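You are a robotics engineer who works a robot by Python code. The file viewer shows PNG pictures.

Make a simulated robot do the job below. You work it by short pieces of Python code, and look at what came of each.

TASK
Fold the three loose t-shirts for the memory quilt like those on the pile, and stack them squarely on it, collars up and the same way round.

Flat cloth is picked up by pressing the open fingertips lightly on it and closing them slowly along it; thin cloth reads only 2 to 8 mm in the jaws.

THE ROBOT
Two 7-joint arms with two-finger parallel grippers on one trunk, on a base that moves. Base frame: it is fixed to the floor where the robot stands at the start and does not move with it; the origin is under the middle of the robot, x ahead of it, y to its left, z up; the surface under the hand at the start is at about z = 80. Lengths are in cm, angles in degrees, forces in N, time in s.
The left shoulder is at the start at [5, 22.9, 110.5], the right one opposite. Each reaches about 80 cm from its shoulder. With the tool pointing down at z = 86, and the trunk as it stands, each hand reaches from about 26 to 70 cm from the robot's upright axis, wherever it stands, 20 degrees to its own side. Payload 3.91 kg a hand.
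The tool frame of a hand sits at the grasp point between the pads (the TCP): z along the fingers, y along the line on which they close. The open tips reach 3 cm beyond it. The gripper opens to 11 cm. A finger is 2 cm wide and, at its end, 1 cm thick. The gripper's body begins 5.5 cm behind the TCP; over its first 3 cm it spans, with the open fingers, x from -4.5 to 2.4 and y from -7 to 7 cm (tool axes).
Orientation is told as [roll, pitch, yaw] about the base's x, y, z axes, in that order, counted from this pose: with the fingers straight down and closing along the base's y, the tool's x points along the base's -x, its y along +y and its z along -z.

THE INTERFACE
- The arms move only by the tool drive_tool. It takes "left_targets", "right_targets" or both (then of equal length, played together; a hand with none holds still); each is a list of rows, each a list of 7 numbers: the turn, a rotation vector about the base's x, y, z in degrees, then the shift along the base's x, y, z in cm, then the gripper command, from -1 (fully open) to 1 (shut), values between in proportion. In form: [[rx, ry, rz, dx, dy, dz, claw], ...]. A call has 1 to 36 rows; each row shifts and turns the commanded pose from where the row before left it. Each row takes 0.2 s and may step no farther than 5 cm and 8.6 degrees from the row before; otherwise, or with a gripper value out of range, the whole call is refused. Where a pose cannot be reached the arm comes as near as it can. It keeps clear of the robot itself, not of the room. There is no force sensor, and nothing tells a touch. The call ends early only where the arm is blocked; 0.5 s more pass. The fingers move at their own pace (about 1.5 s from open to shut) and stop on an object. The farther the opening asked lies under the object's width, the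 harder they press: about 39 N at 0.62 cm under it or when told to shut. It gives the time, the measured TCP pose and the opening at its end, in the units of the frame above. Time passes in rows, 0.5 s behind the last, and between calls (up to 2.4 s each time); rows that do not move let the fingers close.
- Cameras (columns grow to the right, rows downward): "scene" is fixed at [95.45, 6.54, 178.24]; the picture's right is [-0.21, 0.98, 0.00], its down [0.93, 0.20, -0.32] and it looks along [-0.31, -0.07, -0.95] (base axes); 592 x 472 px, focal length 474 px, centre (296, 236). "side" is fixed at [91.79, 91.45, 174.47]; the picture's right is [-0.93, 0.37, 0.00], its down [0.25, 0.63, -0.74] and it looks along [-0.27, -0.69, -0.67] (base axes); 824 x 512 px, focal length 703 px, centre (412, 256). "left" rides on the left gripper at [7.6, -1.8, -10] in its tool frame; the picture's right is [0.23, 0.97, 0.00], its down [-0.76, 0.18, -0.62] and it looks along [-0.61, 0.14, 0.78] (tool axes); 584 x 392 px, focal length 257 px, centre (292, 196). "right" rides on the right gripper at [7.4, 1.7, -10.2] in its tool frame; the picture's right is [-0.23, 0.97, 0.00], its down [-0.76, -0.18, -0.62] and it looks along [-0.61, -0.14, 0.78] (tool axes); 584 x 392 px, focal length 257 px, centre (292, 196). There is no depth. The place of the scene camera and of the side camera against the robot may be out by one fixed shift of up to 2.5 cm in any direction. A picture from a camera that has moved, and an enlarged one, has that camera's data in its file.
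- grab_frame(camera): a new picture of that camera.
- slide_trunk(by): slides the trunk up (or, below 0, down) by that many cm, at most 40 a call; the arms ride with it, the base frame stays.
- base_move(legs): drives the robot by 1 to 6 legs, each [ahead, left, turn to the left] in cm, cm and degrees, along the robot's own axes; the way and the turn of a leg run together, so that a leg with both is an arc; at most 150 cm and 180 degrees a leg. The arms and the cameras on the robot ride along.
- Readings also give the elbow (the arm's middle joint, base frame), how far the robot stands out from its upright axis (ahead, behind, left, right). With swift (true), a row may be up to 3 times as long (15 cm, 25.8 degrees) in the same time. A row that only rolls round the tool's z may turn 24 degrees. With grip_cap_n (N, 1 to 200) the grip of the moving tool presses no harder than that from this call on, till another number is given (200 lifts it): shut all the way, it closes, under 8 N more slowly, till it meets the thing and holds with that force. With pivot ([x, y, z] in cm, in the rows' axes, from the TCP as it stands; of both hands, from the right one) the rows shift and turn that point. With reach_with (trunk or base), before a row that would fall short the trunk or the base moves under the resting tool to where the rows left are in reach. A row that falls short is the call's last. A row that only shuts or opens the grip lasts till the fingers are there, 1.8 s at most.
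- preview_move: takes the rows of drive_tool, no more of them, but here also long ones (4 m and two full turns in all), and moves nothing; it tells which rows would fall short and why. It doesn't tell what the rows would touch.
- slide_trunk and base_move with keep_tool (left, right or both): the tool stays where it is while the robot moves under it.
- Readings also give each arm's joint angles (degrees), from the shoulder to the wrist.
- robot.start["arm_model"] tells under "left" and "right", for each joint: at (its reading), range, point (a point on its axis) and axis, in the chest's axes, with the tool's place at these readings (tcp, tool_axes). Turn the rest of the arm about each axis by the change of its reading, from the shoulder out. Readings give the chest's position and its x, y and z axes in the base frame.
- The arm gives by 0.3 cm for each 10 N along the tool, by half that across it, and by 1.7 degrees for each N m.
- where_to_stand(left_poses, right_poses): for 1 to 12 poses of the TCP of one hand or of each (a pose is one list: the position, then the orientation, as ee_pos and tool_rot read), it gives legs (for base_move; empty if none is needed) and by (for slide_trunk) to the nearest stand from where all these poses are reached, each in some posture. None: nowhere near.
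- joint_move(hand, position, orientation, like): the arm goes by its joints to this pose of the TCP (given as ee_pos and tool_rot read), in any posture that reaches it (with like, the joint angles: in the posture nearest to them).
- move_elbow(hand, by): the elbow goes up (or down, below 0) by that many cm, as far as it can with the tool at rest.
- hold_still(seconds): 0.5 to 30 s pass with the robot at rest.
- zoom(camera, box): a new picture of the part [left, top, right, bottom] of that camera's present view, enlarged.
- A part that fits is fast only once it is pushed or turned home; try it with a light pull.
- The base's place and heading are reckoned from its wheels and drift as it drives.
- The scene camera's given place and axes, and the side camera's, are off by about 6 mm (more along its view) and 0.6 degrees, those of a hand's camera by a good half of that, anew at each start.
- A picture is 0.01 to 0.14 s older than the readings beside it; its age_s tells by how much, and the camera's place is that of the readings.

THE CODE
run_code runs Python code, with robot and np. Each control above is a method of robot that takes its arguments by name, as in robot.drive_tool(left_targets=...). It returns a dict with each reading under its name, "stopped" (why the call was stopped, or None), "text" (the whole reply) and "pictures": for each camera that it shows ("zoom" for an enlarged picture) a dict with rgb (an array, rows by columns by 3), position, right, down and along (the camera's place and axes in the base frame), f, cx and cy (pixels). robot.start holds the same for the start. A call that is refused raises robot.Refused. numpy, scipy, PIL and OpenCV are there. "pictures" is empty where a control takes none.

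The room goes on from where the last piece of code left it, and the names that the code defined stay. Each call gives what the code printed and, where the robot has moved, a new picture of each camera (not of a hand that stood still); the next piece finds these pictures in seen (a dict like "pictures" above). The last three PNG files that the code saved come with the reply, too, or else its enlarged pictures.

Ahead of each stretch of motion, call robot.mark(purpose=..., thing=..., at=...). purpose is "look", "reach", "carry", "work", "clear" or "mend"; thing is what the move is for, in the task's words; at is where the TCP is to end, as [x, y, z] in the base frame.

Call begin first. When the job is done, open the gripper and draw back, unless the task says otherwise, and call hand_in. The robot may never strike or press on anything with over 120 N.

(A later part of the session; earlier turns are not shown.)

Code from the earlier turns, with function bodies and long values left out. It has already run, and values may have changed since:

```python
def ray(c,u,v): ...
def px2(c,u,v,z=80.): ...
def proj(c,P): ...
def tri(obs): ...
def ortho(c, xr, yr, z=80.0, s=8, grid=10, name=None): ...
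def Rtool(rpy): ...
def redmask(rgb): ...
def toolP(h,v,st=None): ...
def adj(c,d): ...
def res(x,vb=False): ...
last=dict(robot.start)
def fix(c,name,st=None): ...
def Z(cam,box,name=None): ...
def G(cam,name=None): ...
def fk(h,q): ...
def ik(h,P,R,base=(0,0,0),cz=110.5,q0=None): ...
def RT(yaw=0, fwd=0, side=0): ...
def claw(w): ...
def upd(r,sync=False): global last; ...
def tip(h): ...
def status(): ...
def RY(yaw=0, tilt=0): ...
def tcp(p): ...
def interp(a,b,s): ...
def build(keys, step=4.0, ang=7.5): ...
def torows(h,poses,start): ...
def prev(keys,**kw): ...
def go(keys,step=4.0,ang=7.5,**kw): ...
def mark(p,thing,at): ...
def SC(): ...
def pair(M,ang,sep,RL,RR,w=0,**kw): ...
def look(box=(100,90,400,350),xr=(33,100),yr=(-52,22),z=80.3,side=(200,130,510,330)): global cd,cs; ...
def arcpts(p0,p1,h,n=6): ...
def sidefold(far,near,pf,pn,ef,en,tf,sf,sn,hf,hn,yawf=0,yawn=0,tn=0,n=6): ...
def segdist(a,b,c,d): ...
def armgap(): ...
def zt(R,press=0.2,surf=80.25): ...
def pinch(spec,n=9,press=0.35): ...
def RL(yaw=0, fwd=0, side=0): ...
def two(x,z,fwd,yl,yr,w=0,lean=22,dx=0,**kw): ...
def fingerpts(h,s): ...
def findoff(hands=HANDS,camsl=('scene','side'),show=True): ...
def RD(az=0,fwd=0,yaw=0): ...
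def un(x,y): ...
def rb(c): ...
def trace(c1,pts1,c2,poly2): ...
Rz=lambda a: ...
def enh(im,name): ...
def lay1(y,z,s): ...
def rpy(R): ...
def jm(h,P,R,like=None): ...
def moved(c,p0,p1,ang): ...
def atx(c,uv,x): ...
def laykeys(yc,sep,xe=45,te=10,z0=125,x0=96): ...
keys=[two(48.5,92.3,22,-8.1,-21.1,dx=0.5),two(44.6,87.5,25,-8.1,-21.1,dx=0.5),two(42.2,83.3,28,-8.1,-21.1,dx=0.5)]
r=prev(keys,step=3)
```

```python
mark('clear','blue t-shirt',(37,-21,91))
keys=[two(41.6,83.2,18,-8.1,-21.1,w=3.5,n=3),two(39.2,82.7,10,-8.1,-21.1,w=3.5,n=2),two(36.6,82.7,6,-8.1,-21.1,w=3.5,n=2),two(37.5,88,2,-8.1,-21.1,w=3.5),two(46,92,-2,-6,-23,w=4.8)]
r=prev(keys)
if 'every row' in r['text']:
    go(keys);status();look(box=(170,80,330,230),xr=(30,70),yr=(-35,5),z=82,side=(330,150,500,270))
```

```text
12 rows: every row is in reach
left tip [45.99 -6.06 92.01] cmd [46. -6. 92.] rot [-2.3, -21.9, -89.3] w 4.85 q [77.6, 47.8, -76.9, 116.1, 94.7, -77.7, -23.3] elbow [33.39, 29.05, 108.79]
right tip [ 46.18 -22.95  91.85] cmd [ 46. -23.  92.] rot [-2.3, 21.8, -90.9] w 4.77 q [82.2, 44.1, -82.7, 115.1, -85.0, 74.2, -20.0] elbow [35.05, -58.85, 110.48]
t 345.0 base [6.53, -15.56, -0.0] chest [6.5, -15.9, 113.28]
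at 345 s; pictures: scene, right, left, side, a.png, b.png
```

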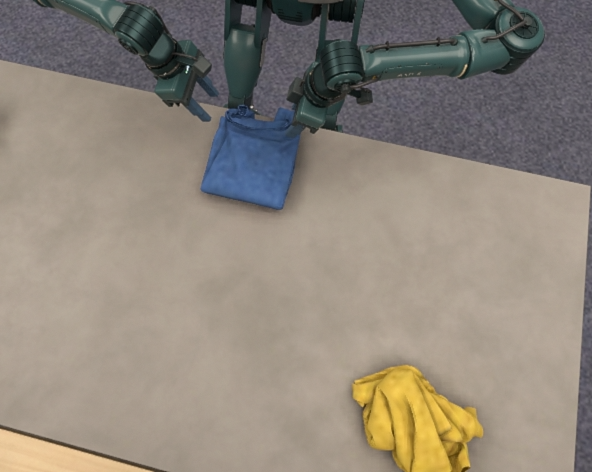

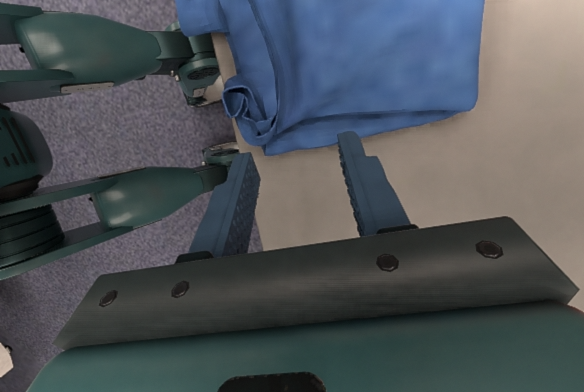

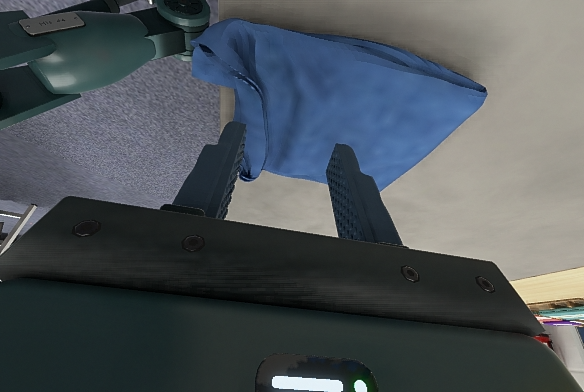

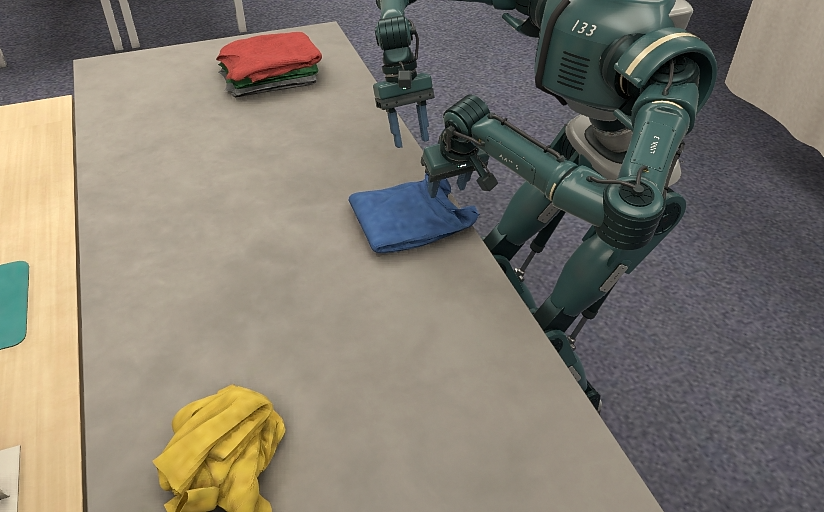

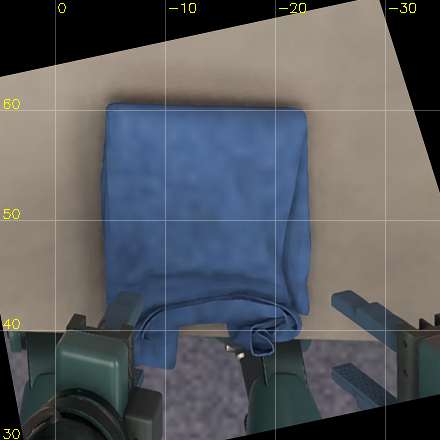

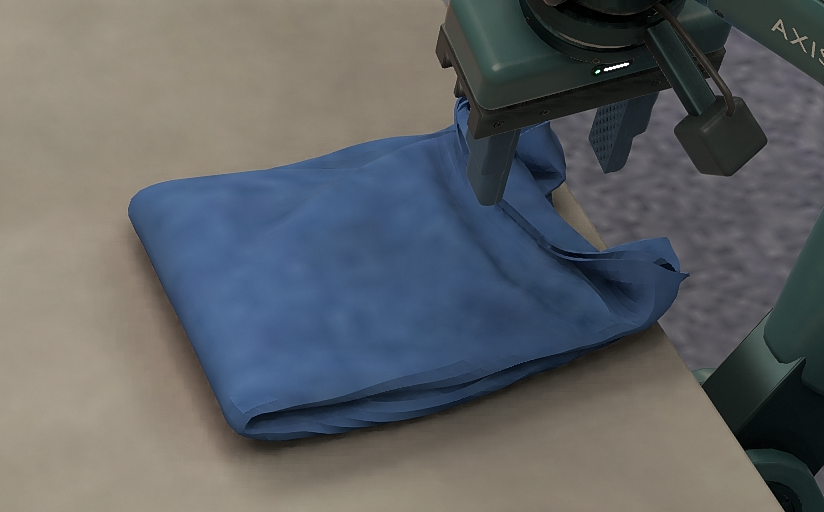

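```python
S=SC()
for z in (81,81.6,82.2):
    print(z,'R:',px2(S['right'],482,5,z).round(1),px2(S['right'],477,106,z).round(1),px2(S['right'],400,128,z).round(1),'L:',px2(S['left'],486,93,z).round(1),px2(S['left'],430,145,z).round(1),px2(S['left'],385,188,z).round(1))
print(tri([(S['right'],477,106),(S['left'],382,190)]))
for y in(-12,-15): 
    pass
c=Z('right',[180,0,500,200],'a.png');c=Z('left',[180,0,500,210],'b.png')
```

```text
81 R: [ 61.3 -15.5  81. ] [ 60.9 -23.   81. ] [ 54.5 -23.6  81. ] L: [62.1 -5.8 81. ] [ 61.9 -12.7  81. ] [ 61.8 -22.   81. ]
81.6 R: [ 61.  -15.6  81.6] [ 60.6 -23.   81.6] [ 54.3 -23.5  81.6] L: [61.7 -5.4 81.6] [ 61.5 -12.2  81.6] [ 61.3 -21.2  81.6]
82.2 R: [ 60.7 -15.7  82.2] [ 60.3 -22.9  82.2] [ 54.2 -23.5  82.2] L: [61.2 -5.1 82.2] [ 61.  -11.6  82.2] [ 60.9 -20.4  82.2]
(array([ 61.54723345, -22.97699466,  80.59609821]), [[5.5, -1.9], [-2.6, -1.2]])
at 345 s; pictures: a.png, b.png
```

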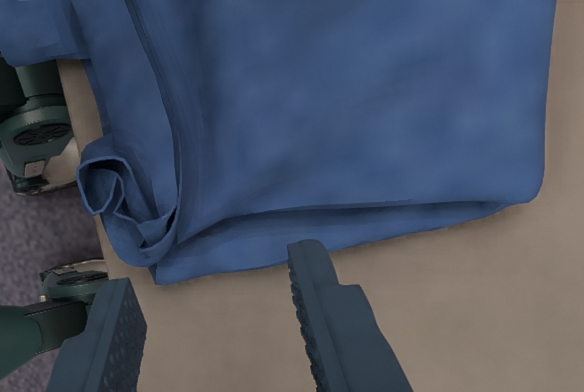

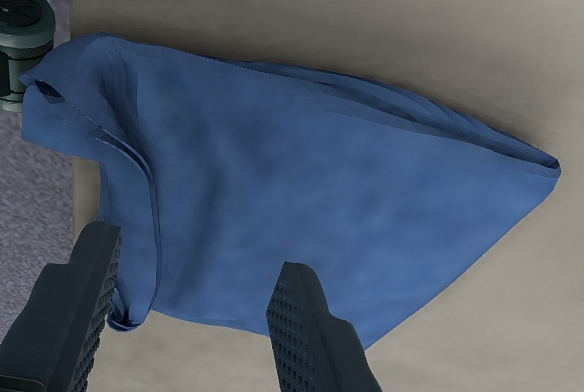

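```python
cR=Z('right',[180,0,500,200],'a.png');cL=Z('left',[180,0,500,210],'b.png')
ptsR=[(130,10),(150,55),(170,105),(180,150),(180,195)]
for z in (82,83,84,85):
    print(z,[px2(cR,u,v,z)[:2].round(1).tolist() for u,v in ptsR])
    print('  L',[px2(cL,u,v,z)[:2].round(1).tolist() for u,v in [(100,122),(145,165),(157,210),(160,260),(155,300)]])
```

```text
82 [[43.5, -11.3], [44.0, -13.2], [44.5, -15.5], [44.5, -17.5], [44.0, -19.5]]
  L [[40.9, -8.8], [43.2, -10.5], [44.1, -13.2], [44.8, -17.1], [44.9, -21.3]]
83 [[43.7, -11.7], [44.2, -13.6], [44.6, -15.7], [44.6, -17.6], [44.2, -19.5]]
  L [[41.1, -8.1], [43.3, -9.7], [44.2, -12.2], [44.8, -16.0], [44.9, -19.9]]
84 [[43.9, -12.1], [44.4, -13.9], [44.8, -15.9], [44.8, -17.8], [44.4, -19.6]]
  L [[41.4, -7.4], [43.4, -8.9], [44.2, -11.3], [44.8, -14.8], [45.0, -18.6]]
85 [[44.1, -12.5], [44.5, -14.2], [44.9, -16.1], [44.9, -17.9], [44.5, -19.7]]
  L [[41.6, -6.6], [43.5, -8.1], [44.3, -10.3], [44.8, -13.7], [45.0, -17.2]]
at 345 s; pictures: a.png, b.png
```

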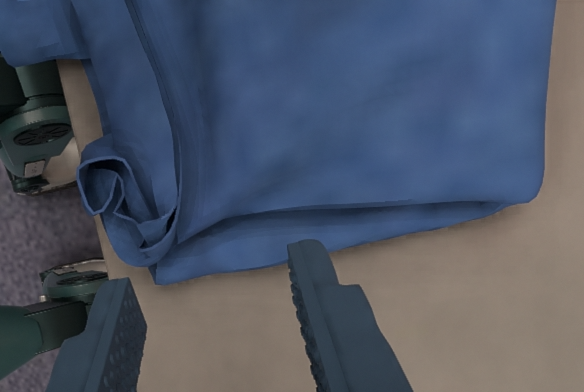

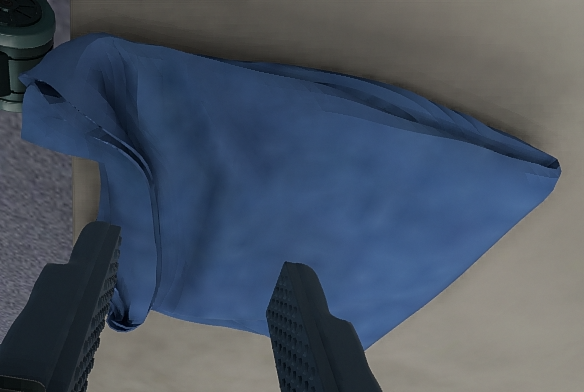

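```python
mark('work','blue t-shirt',(39,-16,85.5))
Rr=lambda f:RL(-90,f,22)
keys=[{'right':((47,-16.5,86),Rr(4),0.5),'left':((52,-4,91),RL(-90,-4,-22),4.8),'n':3},
{'right':((46.6,-15.7,82.9),Rr(6),0.5),'left':((56,-4,90),RL(-90,-5,-22),4.8),'n':2},
{'right':((38.6,-15.7,82.8),Rr(6),0.5),'left':((59,-5,89),RL(-90,-6,-22),4.8),'n':5},
{'right':((39,-17,88),Rr(3),2),'left':((59.5,-6,88),RL(-90,-7,-22),4.8),'n':2}]
keys2=[{'right':((54,-20.3,89),Rr(-5),4.8),'left':((60,-7.5,87),RL(-90,-7,-22),4.8)},two(59.9,85,-7,-8.1,-20.3,w=4.8,dx=0.5,n=2)]
r=prev(keys+keys2)
if 'every row' in r['text']:
    go(keys+keys2);status();look(box=(170,80,330,230),xr=(30,70),yr=(-35,5),z=82,side=(330,150,500,270))
```

```text
18 rows: every row is in reach
left tip [60.05 -8.02 84.92] cmd [60.15 -8.1  85.  ] rot [-7.2, -21.8, -87.3] w 4.85 q [74.5, 26.2, -78.8, 70.4, 96.3, -79.2, -47.9] elbow [39.21, 19.05, 106.23]
right tip [ 59.77 -20.21  84.84] cmd [ 59.65 -20.3   85.  ] rot [-7.4, 21.6, -92.9] w 4.81 q [76.8, 22.8, -83.2, 69.5, -81.5, 76.3, -45.0] elbow [40.33, -48.78, 107.09]
t 349.3 base [6.53, -15.56, -0.0] chest [6.56, -15.82, 113.5]
at 349 s; pictures: scene, right, left, side, a.png, b.png
```

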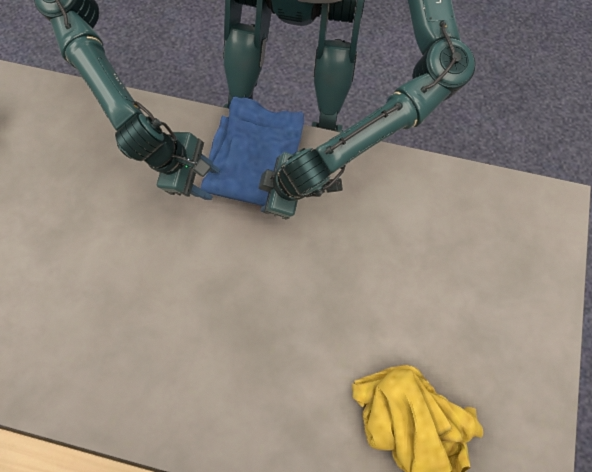

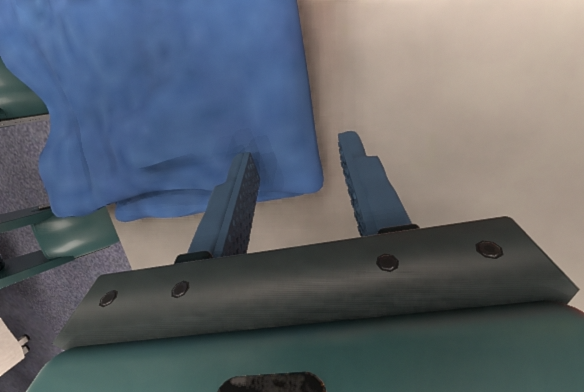

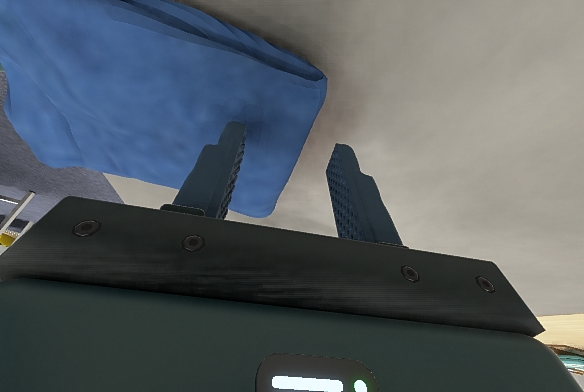

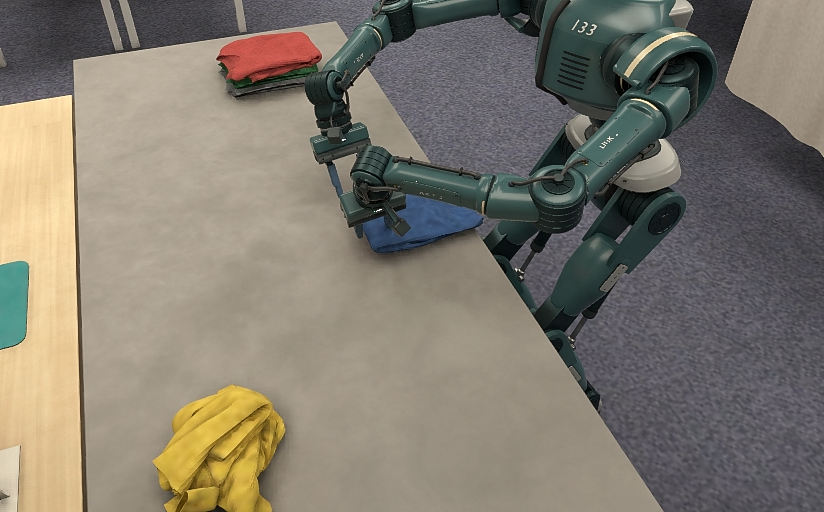

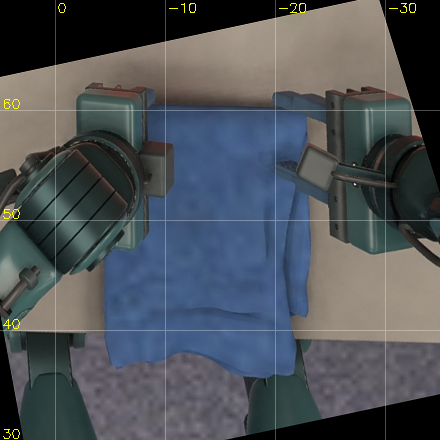

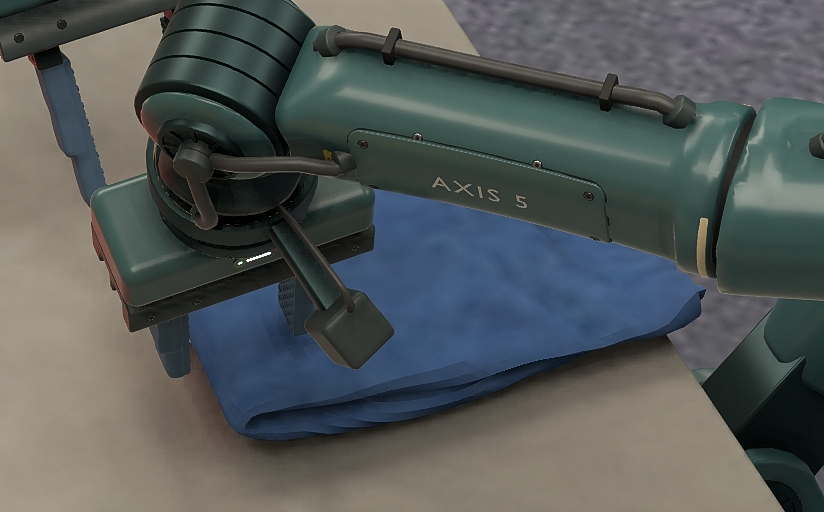

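```python
mark('reach','blue t-shirt',(58.8,-20.3,83.5))
keys=[two(59.9,80.7,-7,-8.1,-20.3,w=4.8,dx=0.5,n=3),two(58.5,80.75,-7,-8.1,-20.3,w=0,dx=0.5,n=8),two(58.5,80.75,-7,-8.1,-20.3,w=0,dx=0.5,n=1)]
go(keys);status()
if min(last['left_gripper_width'],last['right_gripper_width'])>0.5:
    mark('carry','blue t-shirt',(65,-20.3,116))
    keys=[two(57.8,86,-5,-8.1,-20.3,dx=0.4),two(55.5,95,3,-8.1,-20.3,dx=0.2),two(57,104,12,-8.1,-20.3),two(65,114,22,-8.1,-20.3)]
    r=prev(keys,step=3)
    if 'every row' in r['text']:
        go(keys,step=3);status()
        c=Z('side',[280,0,520,260],'b.png');c=Z('scene',[130,70,350,260],'a.png')
```

```text
left tip [58.82 -8.26 81.13] cmd [58.75 -8.1  80.75] rot [-7.2, -22.0, -87.3] w 0.84 q [71.0, 27.1, -80.8, 72.0, 94.9, -74.6, -48.4] elbow [38.54, 19.38, 104.5]
right tip [ 58.47 -20.21  81.25] cmd [ 58.25 -20.3   80.75] rot [-7.1, 22.3, -92.9] w 0.73 q [73.0, 24.0, -84.4, 71.8, -83.7, 72.0, -45.1] elbow [39.7, -49.29, 105.04]
t 351.9 base [6.53, -15.56, -0.0] chest [6.44, -15.79, 113.44]
15 rows: every row is in reach
left tip [ 64.95  -8.11 114.05] cmd [ 65.   -8.1 114. ] rot [23.4, -20.3, -98.3] w 0.75 q [101.1, 27.5, -70.1, 76.4, 92.1, -86.1, -43.0] elbow [39.23, 19.69, 119.42]
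right tip [ 65.11 -20.39 114.02] cmd [ 65.  -20.3 114. ] rot [23.6, 20.3, -81.4] w 0.64 q [103.7, 24.1, -74.5, 74.5, -86.1, 82.9, -41.2] elbow [39.61, -49.58, 120.8]
t 355.6 base [6.53, -15.56, -0.0] chest [6.51, -15.69, 113.41]
at 356 s; pictures: scene, right, left, side, b.png, a.png
```

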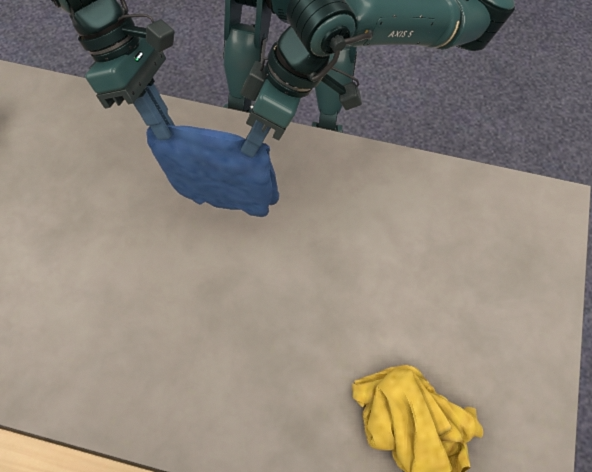

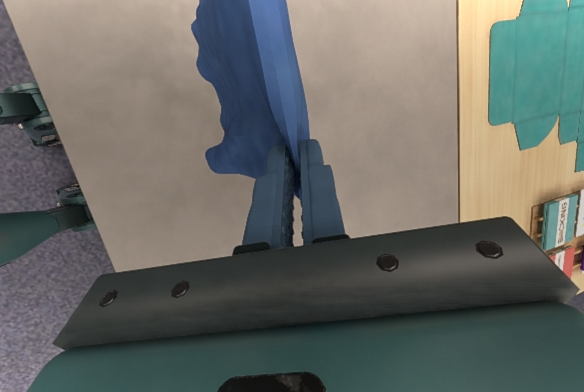

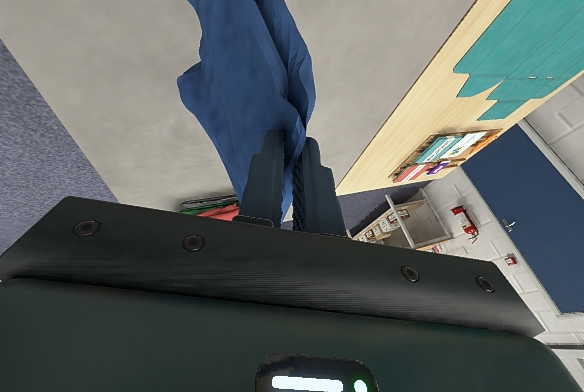

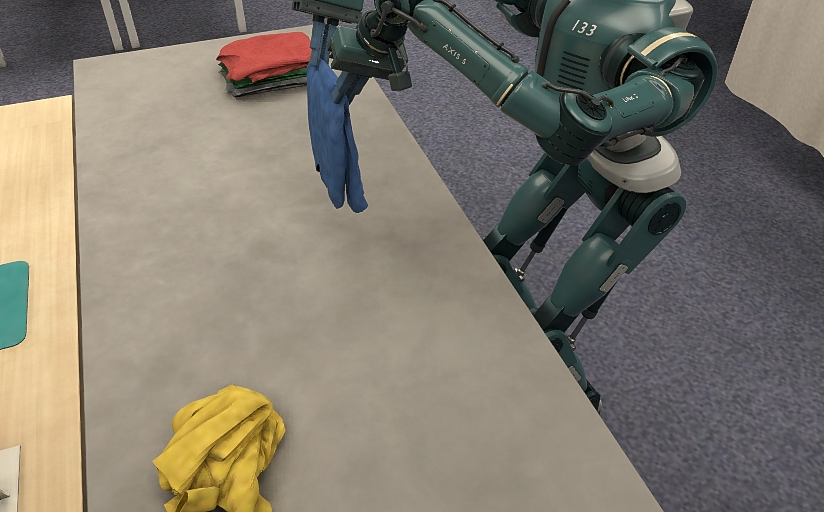

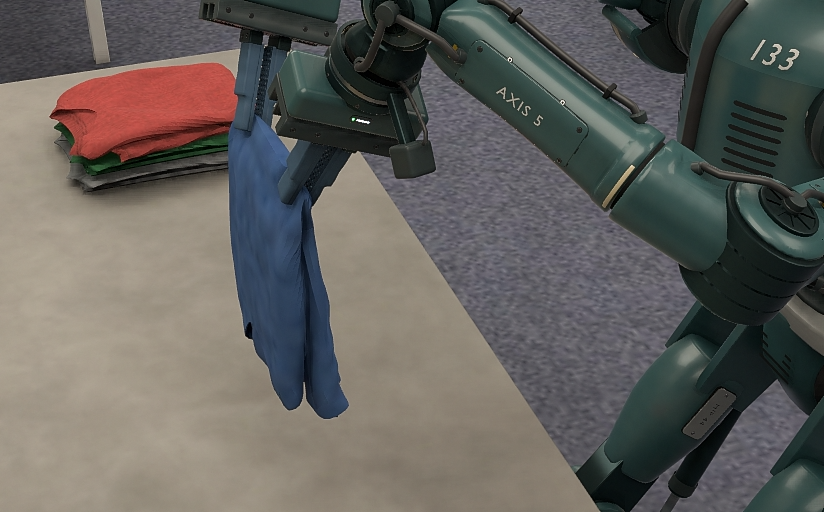

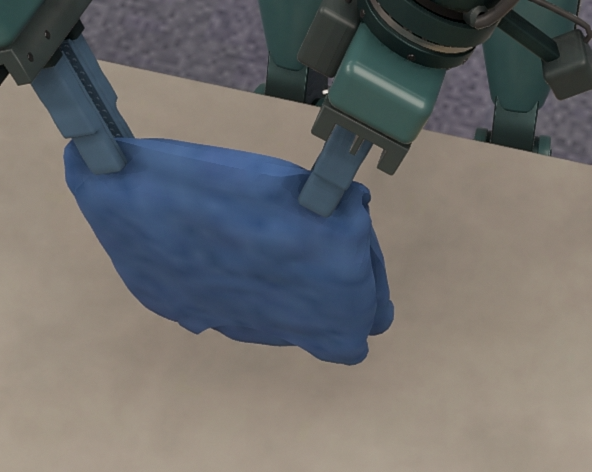

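```python
cb=Z('side',[280,0,520,260],'b.png');ca=Z('scene',[130,70,350,260],'a.png')
print(tri([(ca,362,358),(cb,292,408)]),tri([(ca,388,330),(cb,340,415)]),tri([(ca,197,333),(cb,248,338)]))
mark('carry','blue t-shirt',(65,-92,116))
r=robot.base_move(legs=[[0.5,-69.3,0]]);upd(r,True);status()
c=Z('side',[190,0,370,120],'b.png')
```

```text
(array([66.26359417, -5.93203267, 93.54400292]), [[-0.0, 0.4], [0.4, -0.2]]) (array([62.58330548, -4.77252892, 92.14902738]), [[1.2, -6.6], [-4.7, 2.8]]) (array([ 66.78127971, -18.55463879,  93.04056201]), [[-0.1, 0.9], [0.7, -0.4]])
left tip [ 65.74 -79.36 113.92] cmd [ 65.74 -79.36 113.92] rot [23.4, -20.3, -98.3] w 0.75 q [101.1, 27.6, -70.1, 76.5, 92.1, -86.0, -43.0] elbow [39.97, -51.42, 119.41]
right tip [ 65.74 -91.61 113.93] cmd [ 65.74 -91.61 113.93] rot [23.6, 20.4, -81.3] w 0.64 q [103.7, 24.2, -74.5, 74.7, -86.1, 82.9, -41.0] elbow [40.36, -120.81, 120.63]
t 364.4 base [7.38, -87.08, 0.3] chest [7.39, -87.11, 113.44]
at 364 s; pictures: scene, right, left, side, a.png, b.png
```

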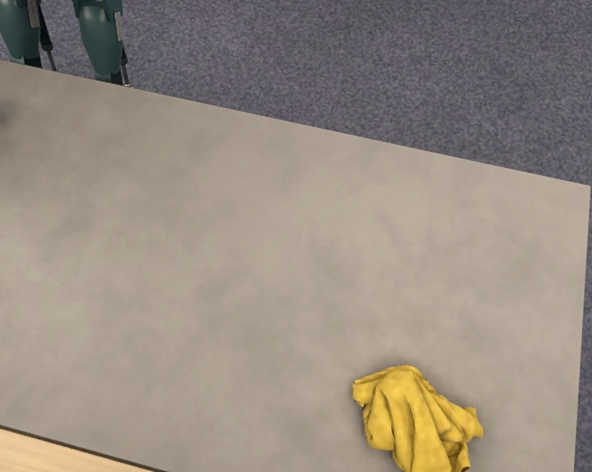

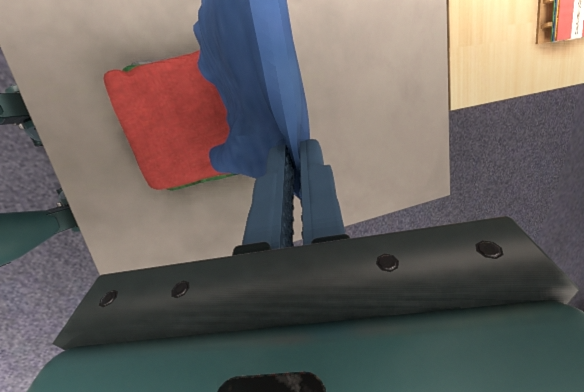

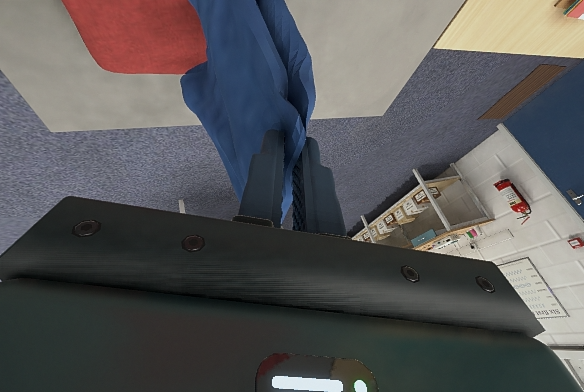

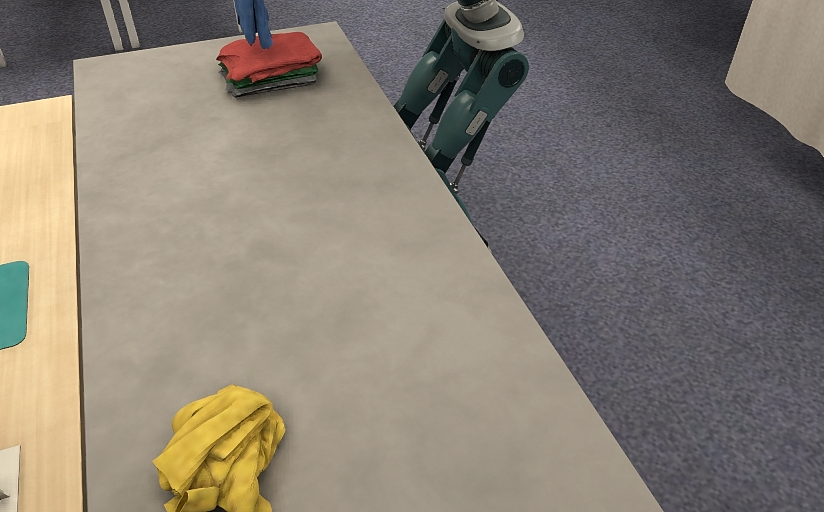

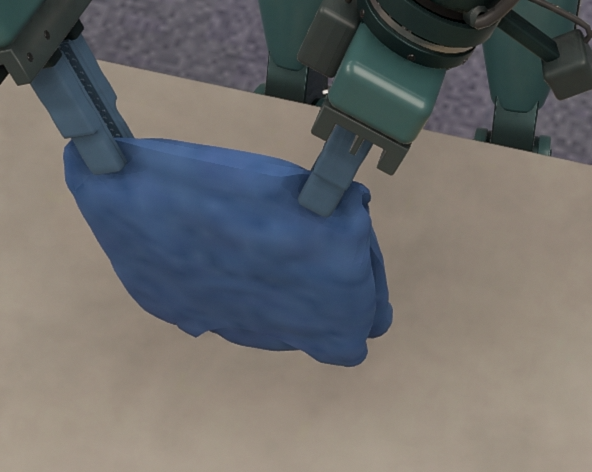

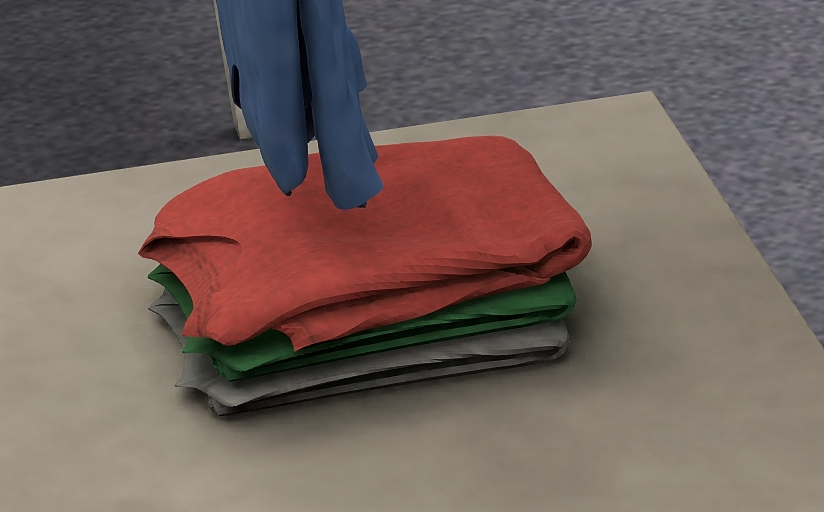

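```python
S=SC()
cR=Z('right',[80,30,290,210],'a.png');cL=Z('left',[40,0,240,110],'b.png')
for z in (84,85.5,86.5):
    print(z,'R',[px2(S['right'],u,v,z)[:2].round(1).tolist() for u,v in [(104,74),(152,187),(128,130),(135,64),(197,52),(190,185),(235,175)]])
    print('  L',[px2(S['left'],u,v,z)[:2].round(1).tolist() for u,v in [(62,2),(102,69),(140,73),(184,73)]])
print(tri([(S['right'],152,187),(S['left'],102,69)]))
```

```text
84 R [[49.9, -77.8], [50.6, -94.4], [50.3, -85.5], [54.1, -77.2], [62.8, -76.8], [56.0, -95.5], [63.4, -95.8]]
  L [[49.7, -87.8], [50.5, -96.2], [55.1, -96.9], [61.3, -96.9]]
85.5 R [[50.3, -78.2], [51.0, -94.2], [50.7, -85.7], [54.4, -77.6], [62.7, -77.2], [56.2, -95.3], [63.3, -95.5]]
  L [[50.1, -87.0], [50.9, -95.1], [55.4, -95.7], [61.3, -95.8]]
86.5 R [[50.6, -78.5], [51.3, -94.1], [50.9, -85.8], [54.5, -77.9], [62.7, -77.5], [56.4, -95.2], [63.3, -95.4]]
  L [[50.4, -86.5], [51.2, -94.4], [55.5, -95.0], [61.3, -95.0]]
(array([ 51.34076976, -94.0694842 ,  86.89241797]), [[-0.2, 0.1], [0.2, -0.1]])
at 365 s; pictures: a.png, b.png
```

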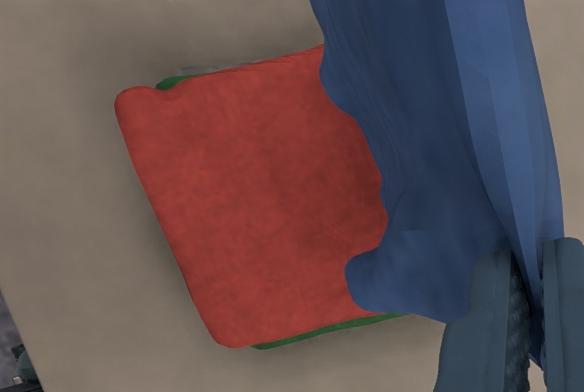

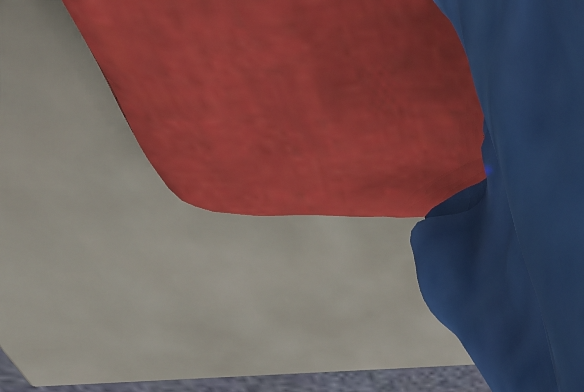

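```python
yl,yr=-80.3,-92.5
mark('carry','blue t-shirt',(52.5,-92.5,91))
P=[(75,111.5,30),(80.5,108.5,35),(78.2,105.6,35),(72.5,104,36),(66.8,101,38)]
keys=[two(x,z,f,yl,yr) for x,z,f in P]
r=prev(keys,step=2.5)
if 'every row' in r['text']:
    go(keys,step=2.5);status()
    c=Z('side',[190,0,370,120],'b.png')
```

```text
15 rows: every row is in reach
left tip [ 66.7  -80.19 101.19] cmd [ 66.8 -80.3 101. ] rot [40.2, -17.1, -103.7] w 0.71 q [86.9, 37.0, -79.2, 98.7, 67.3, -61.5, -32.3] elbow [38.14, -46.86, 112.35]
right tip [ 66.8  -92.45 101.06] cmd [ 66.8 -92.5 101. ] rot [39.8, 17.2, -76.2] w 0.63 q [89.6, 35.2, -83.0, 97.6, -111.9, 59.9, -30.1] elbow [39.14, -126.15, 113.66]
t 368.4 base [7.39, -87.09, 0.3] chest [7.36, -87.01, 113.49]
at 368 s; pictures: scene, right, left, side, b.png
```

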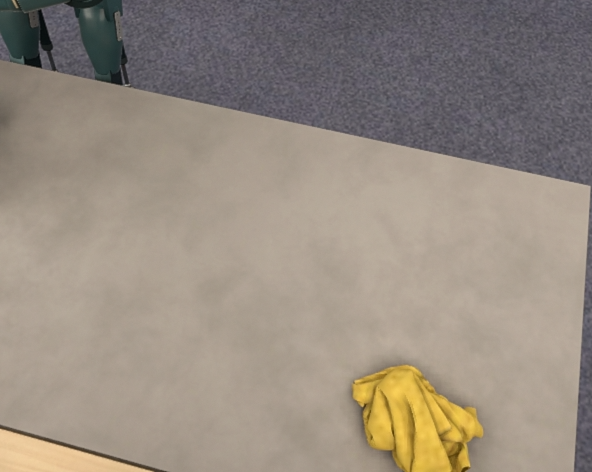

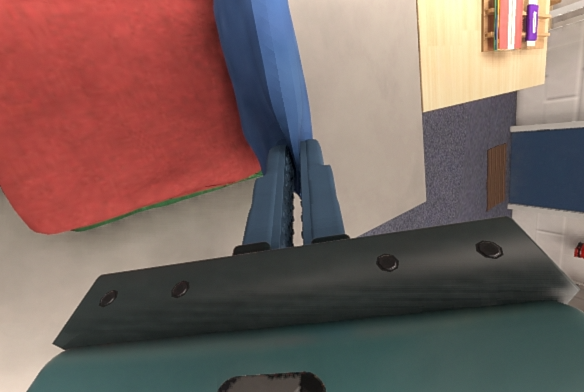

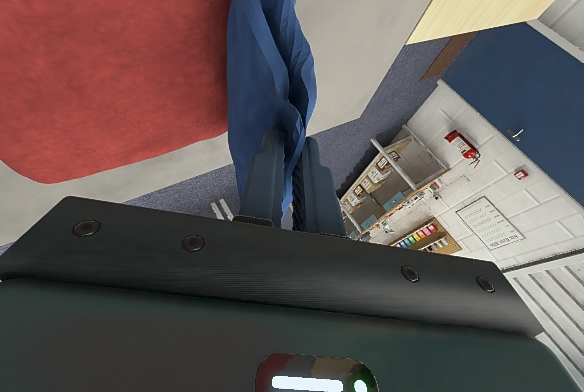

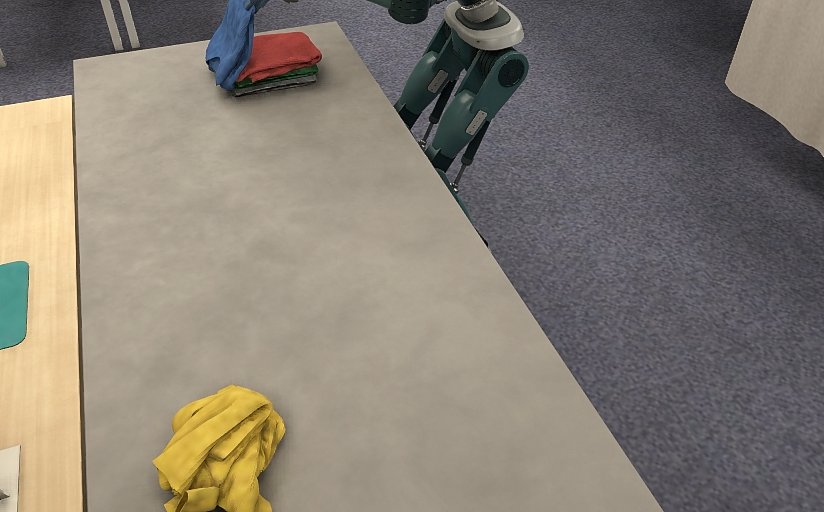

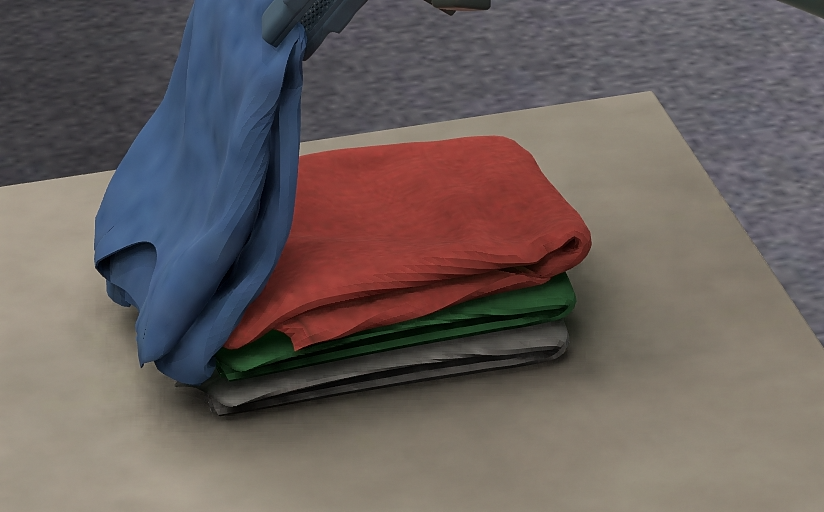

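```python
P=[(61.3,96.8,42),(57.2,92.5,45),(55.2,90.6,45)]
keys=[two(x,z,f,yl,yr) for x,z,f in P]
r=prev(keys,step=2.5)
if 'every row' in r['text']:
    go(keys,step=2.5);status()
    c=Z('side',[190,0,370,120],'b.png')
```

```text
8 rows: every row is in reach
left tip [ 55.27 -80.16  90.79] cmd [ 55.2 -80.3  90.6] rot [47.2, -15.3, -105.8] w 0.71 q [69.1, 46.8, -85.6, 127.0, 30.6, -60.8, -8.3] elbow [33.77, -42.69, 105.75]
right tip [ 55.34 -92.36  90.71] cmd [ 55.2 -92.5  90.6] rot [47.2, 15.3, -74.0] w 0.63 q [73.1, 44.2, -90.2, 126.0, -150.1, 60.9, -4.3] elbow [34.99, -130.4, 106.82]
t 370.8 base [7.39, -87.09, 0.3] chest [7.27, -87.13, 113.86]
at 371 s; pictures: scene, right, left, side, b.png
```

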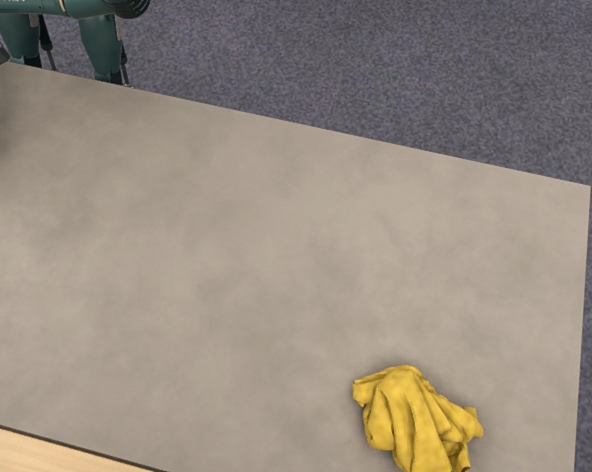

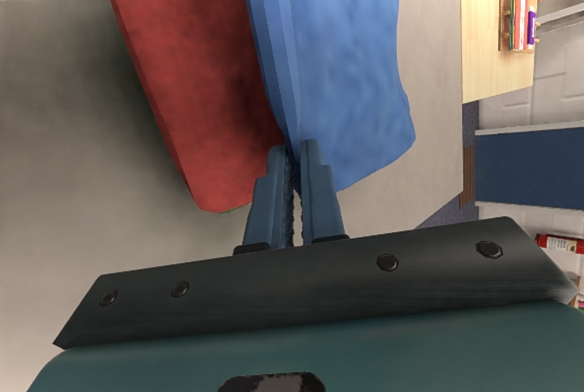

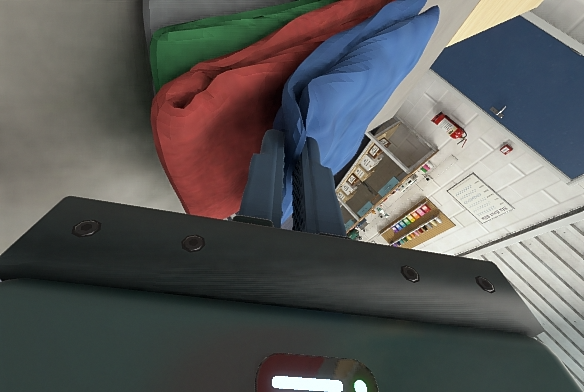

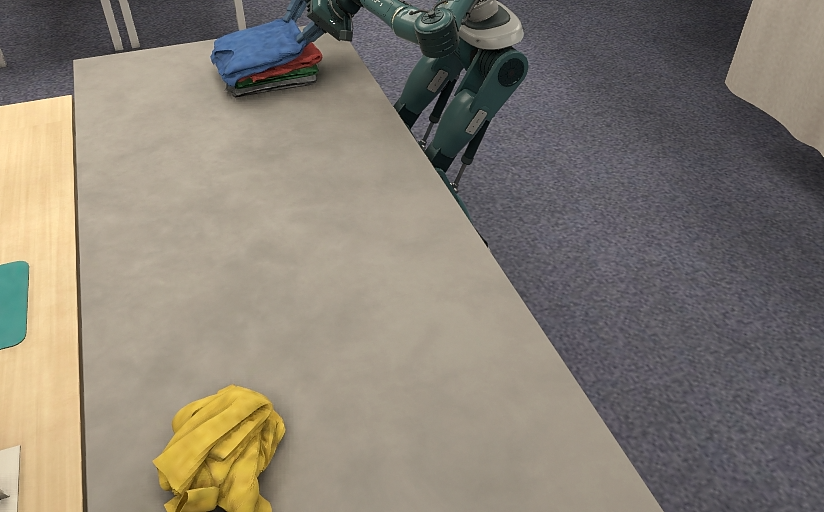

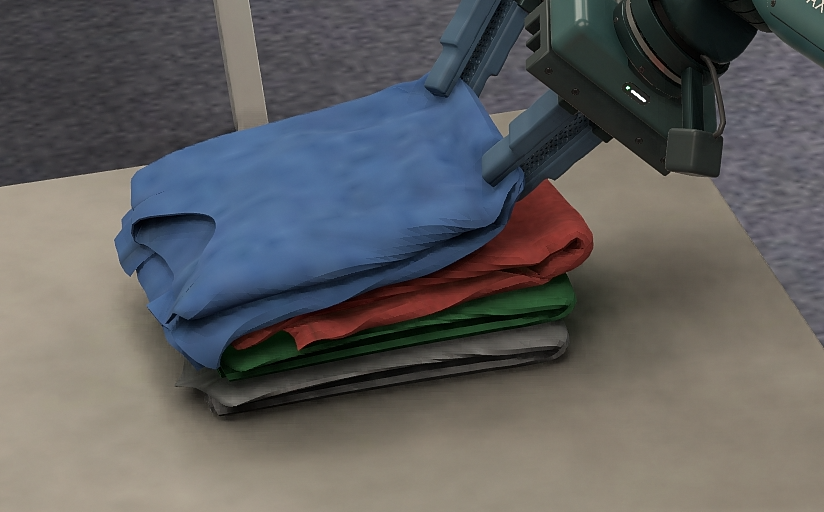

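```python
P=[(53.8,89.8,45),(52.9,89.2,45)]
keys=[two(x,z,f,yl,yr) for x,z,f in P]
r=prev(keys,step=1.2)
if 'every row' in r['text']:
    go(keys,step=1.2);status()
    c=Z('side',[190,0,370,120],'b.png')
```

```text
3 rows: every row is in reach
left tip [ 52.97 -80.16  89.39] cmd [ 52.9 -80.3  89.2] rot [47.1, -15.3, -105.8] w 0.71 q [66.1, 47.6, -86.6, 130.5, 25.9, -62.5, -5.7] elbow [32.76, -42.8, 104.89]
right tip [ 52.98 -92.46  89.24] cmd [ 52.9 -92.5  89.2] rot [47.1, 15.3, -74.0] w 0.63 q [70.0, 44.9, -91.1, 129.6, -155.1, 63.0, -1.6] elbow [34.56, -130.4, 105.94]
t 372.4 base [7.39, -87.09, 0.3] chest [7.28, -87.13, 113.86]
at 372 s; pictures: scene, right, left, side, b.png
```

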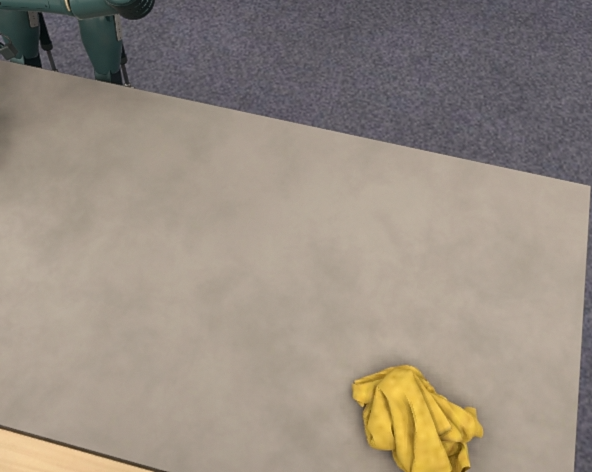

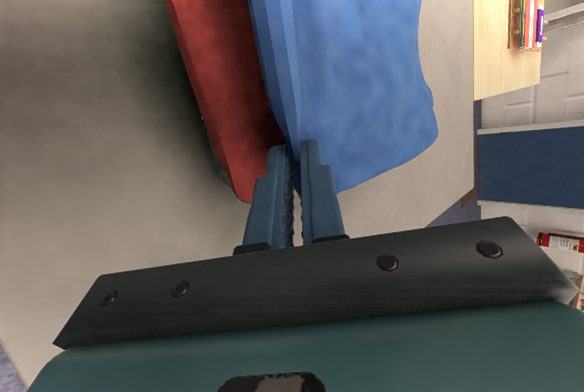

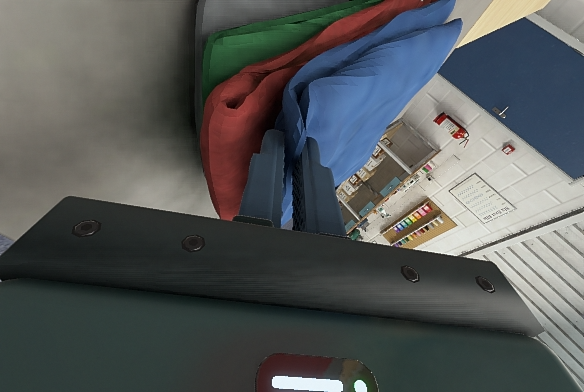

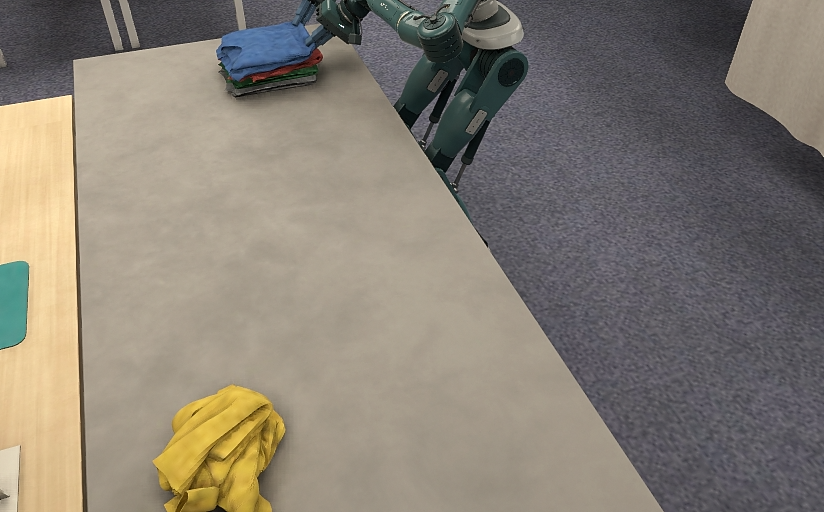

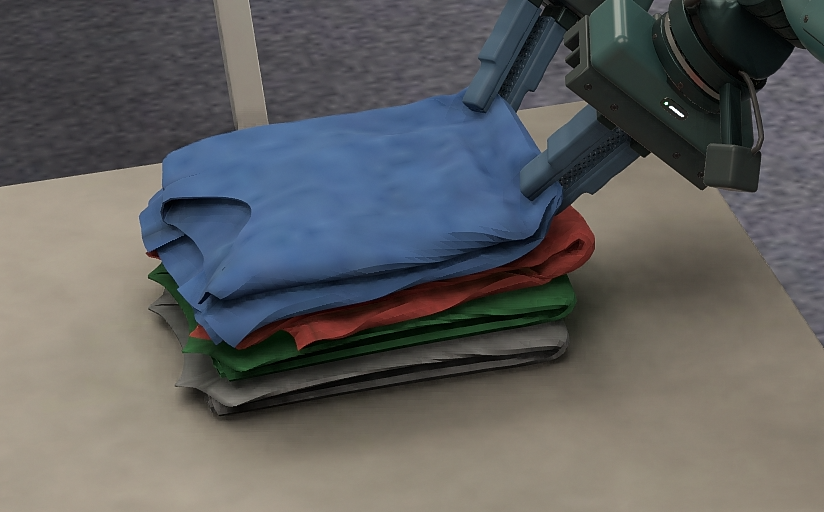

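```python
mark('clear','blue t-shirt',(57,-95,108))
keys=[two(52.8,89.7,45,yl,yr,w=3.2,n=3),two(48.6,90.8,40,yl,yr,w=3.2,n=3),two(48,97,25,yl,yr,w=3.2),two(58,106,10,yl+3,yr-3,w=4.5)]
r=prev(keys)
if 'every row' in r['text']:
    go(keys);status()
    c=Z('side',[190,0,370,120],'b.png')
```

```text
12 rows: every row is in reach
left tip [ 58.04 -77.3  106.1 ] cmd [ 58.  -77.3 106. ] rot [10.5, -21.6, -94.2] w 4.42 q [90.3, 37.4, -68.2, 94.4, 96.0, -88.3, -34.2] elbow [37.84, -46.86, 114.98]
right tip [ 58.28 -95.2  106.03] cmd [ 58.  -95.5 106. ] rot [10.8, 21.7, -85.8] w 4.51 q [92.8, 36.4, -72.1, 94.2, -82.9, 85.5, -32.7] elbow [38.16, -126.5, 115.94]
t 375.9 base [7.39, -87.09, 0.3] chest [7.15, -87.16, 114.18]
at 376 s; pictures: scene, right, left, side, b.png
```

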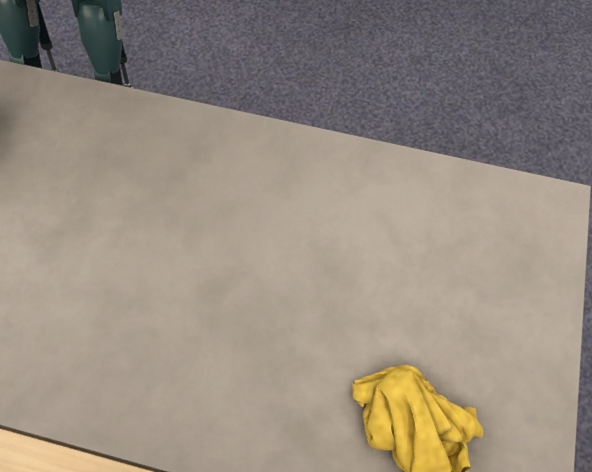

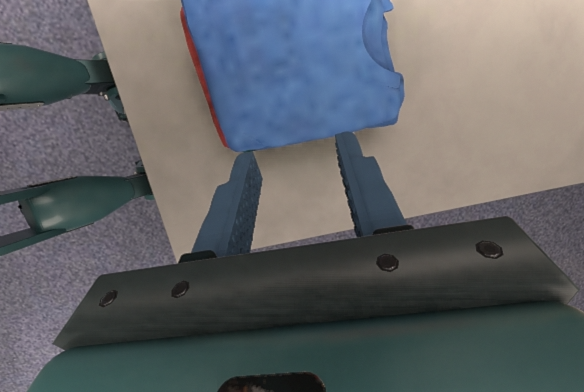

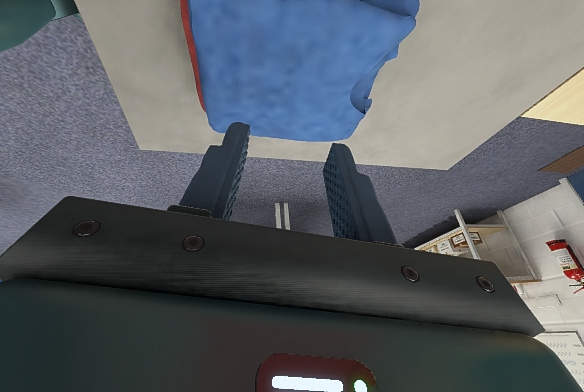

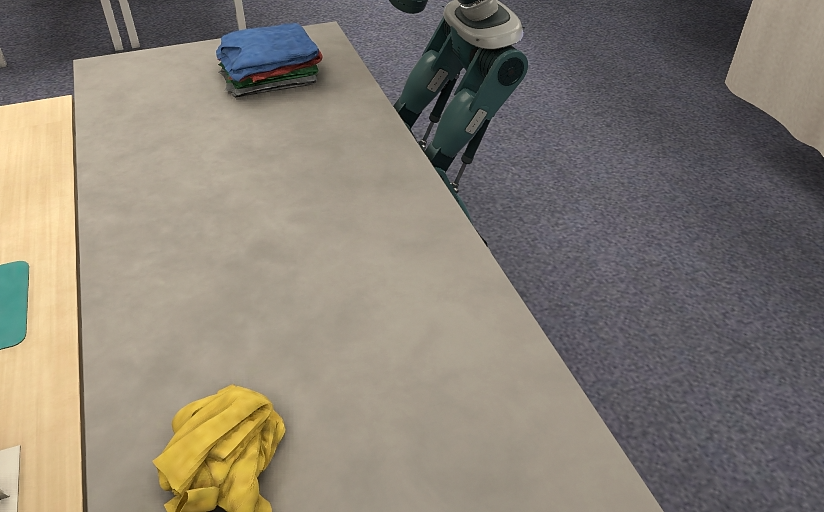

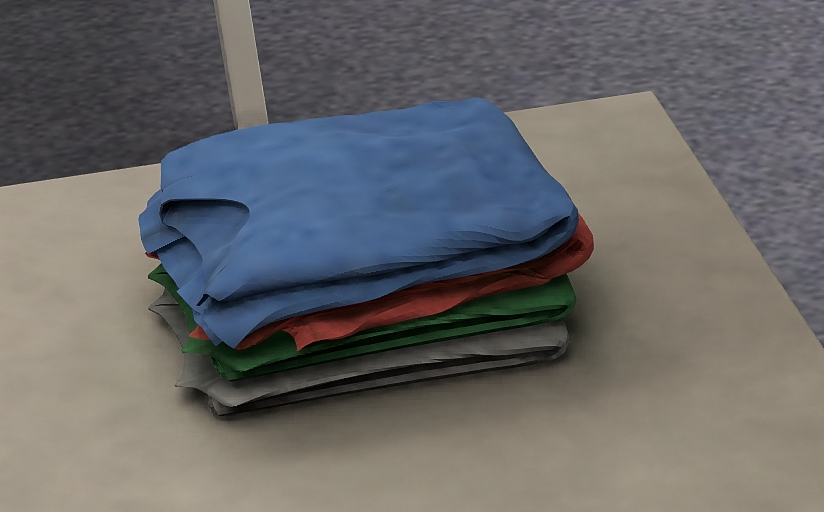

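```python
S=SC()
print(tri([(S['right'],233,151),(S['left'],213,131)]),tri([(S['right'],398,122),(S['left'],350,138)]))
for z in (88,89.5): print([px2(S['right'],u,v,z)[:2].round(1).tolist() for u,v in [(233,151),(398,122),(186,5),(403,76)]])
ys=Z('scene',[340,352,495,472],'a.png');yd=Z('side',[135,375,315,512],'b.png')
ortho(ys,(80,115),(8,50),z=83,s=20,name='c.png')
```

```text
(array([ 52.19587196, -95.03098757,  88.99433772]), [[0.6, -0.1], [-0.5, 0.0]]) (array([ 73.64081222, -95.89533587,  87.41756018]), [[2.5, -0.9], [-1.8, -0.6]])
[[52.0, -95.1], [73.0, -95.9], [51.1, -79.1], [74.1, -90.7]]
[[52.2, -95.0], [72.3, -95.8], [51.4, -79.8], [73.3, -90.8]]
at 376 s; pictures: a.png, b.png, c.png
```

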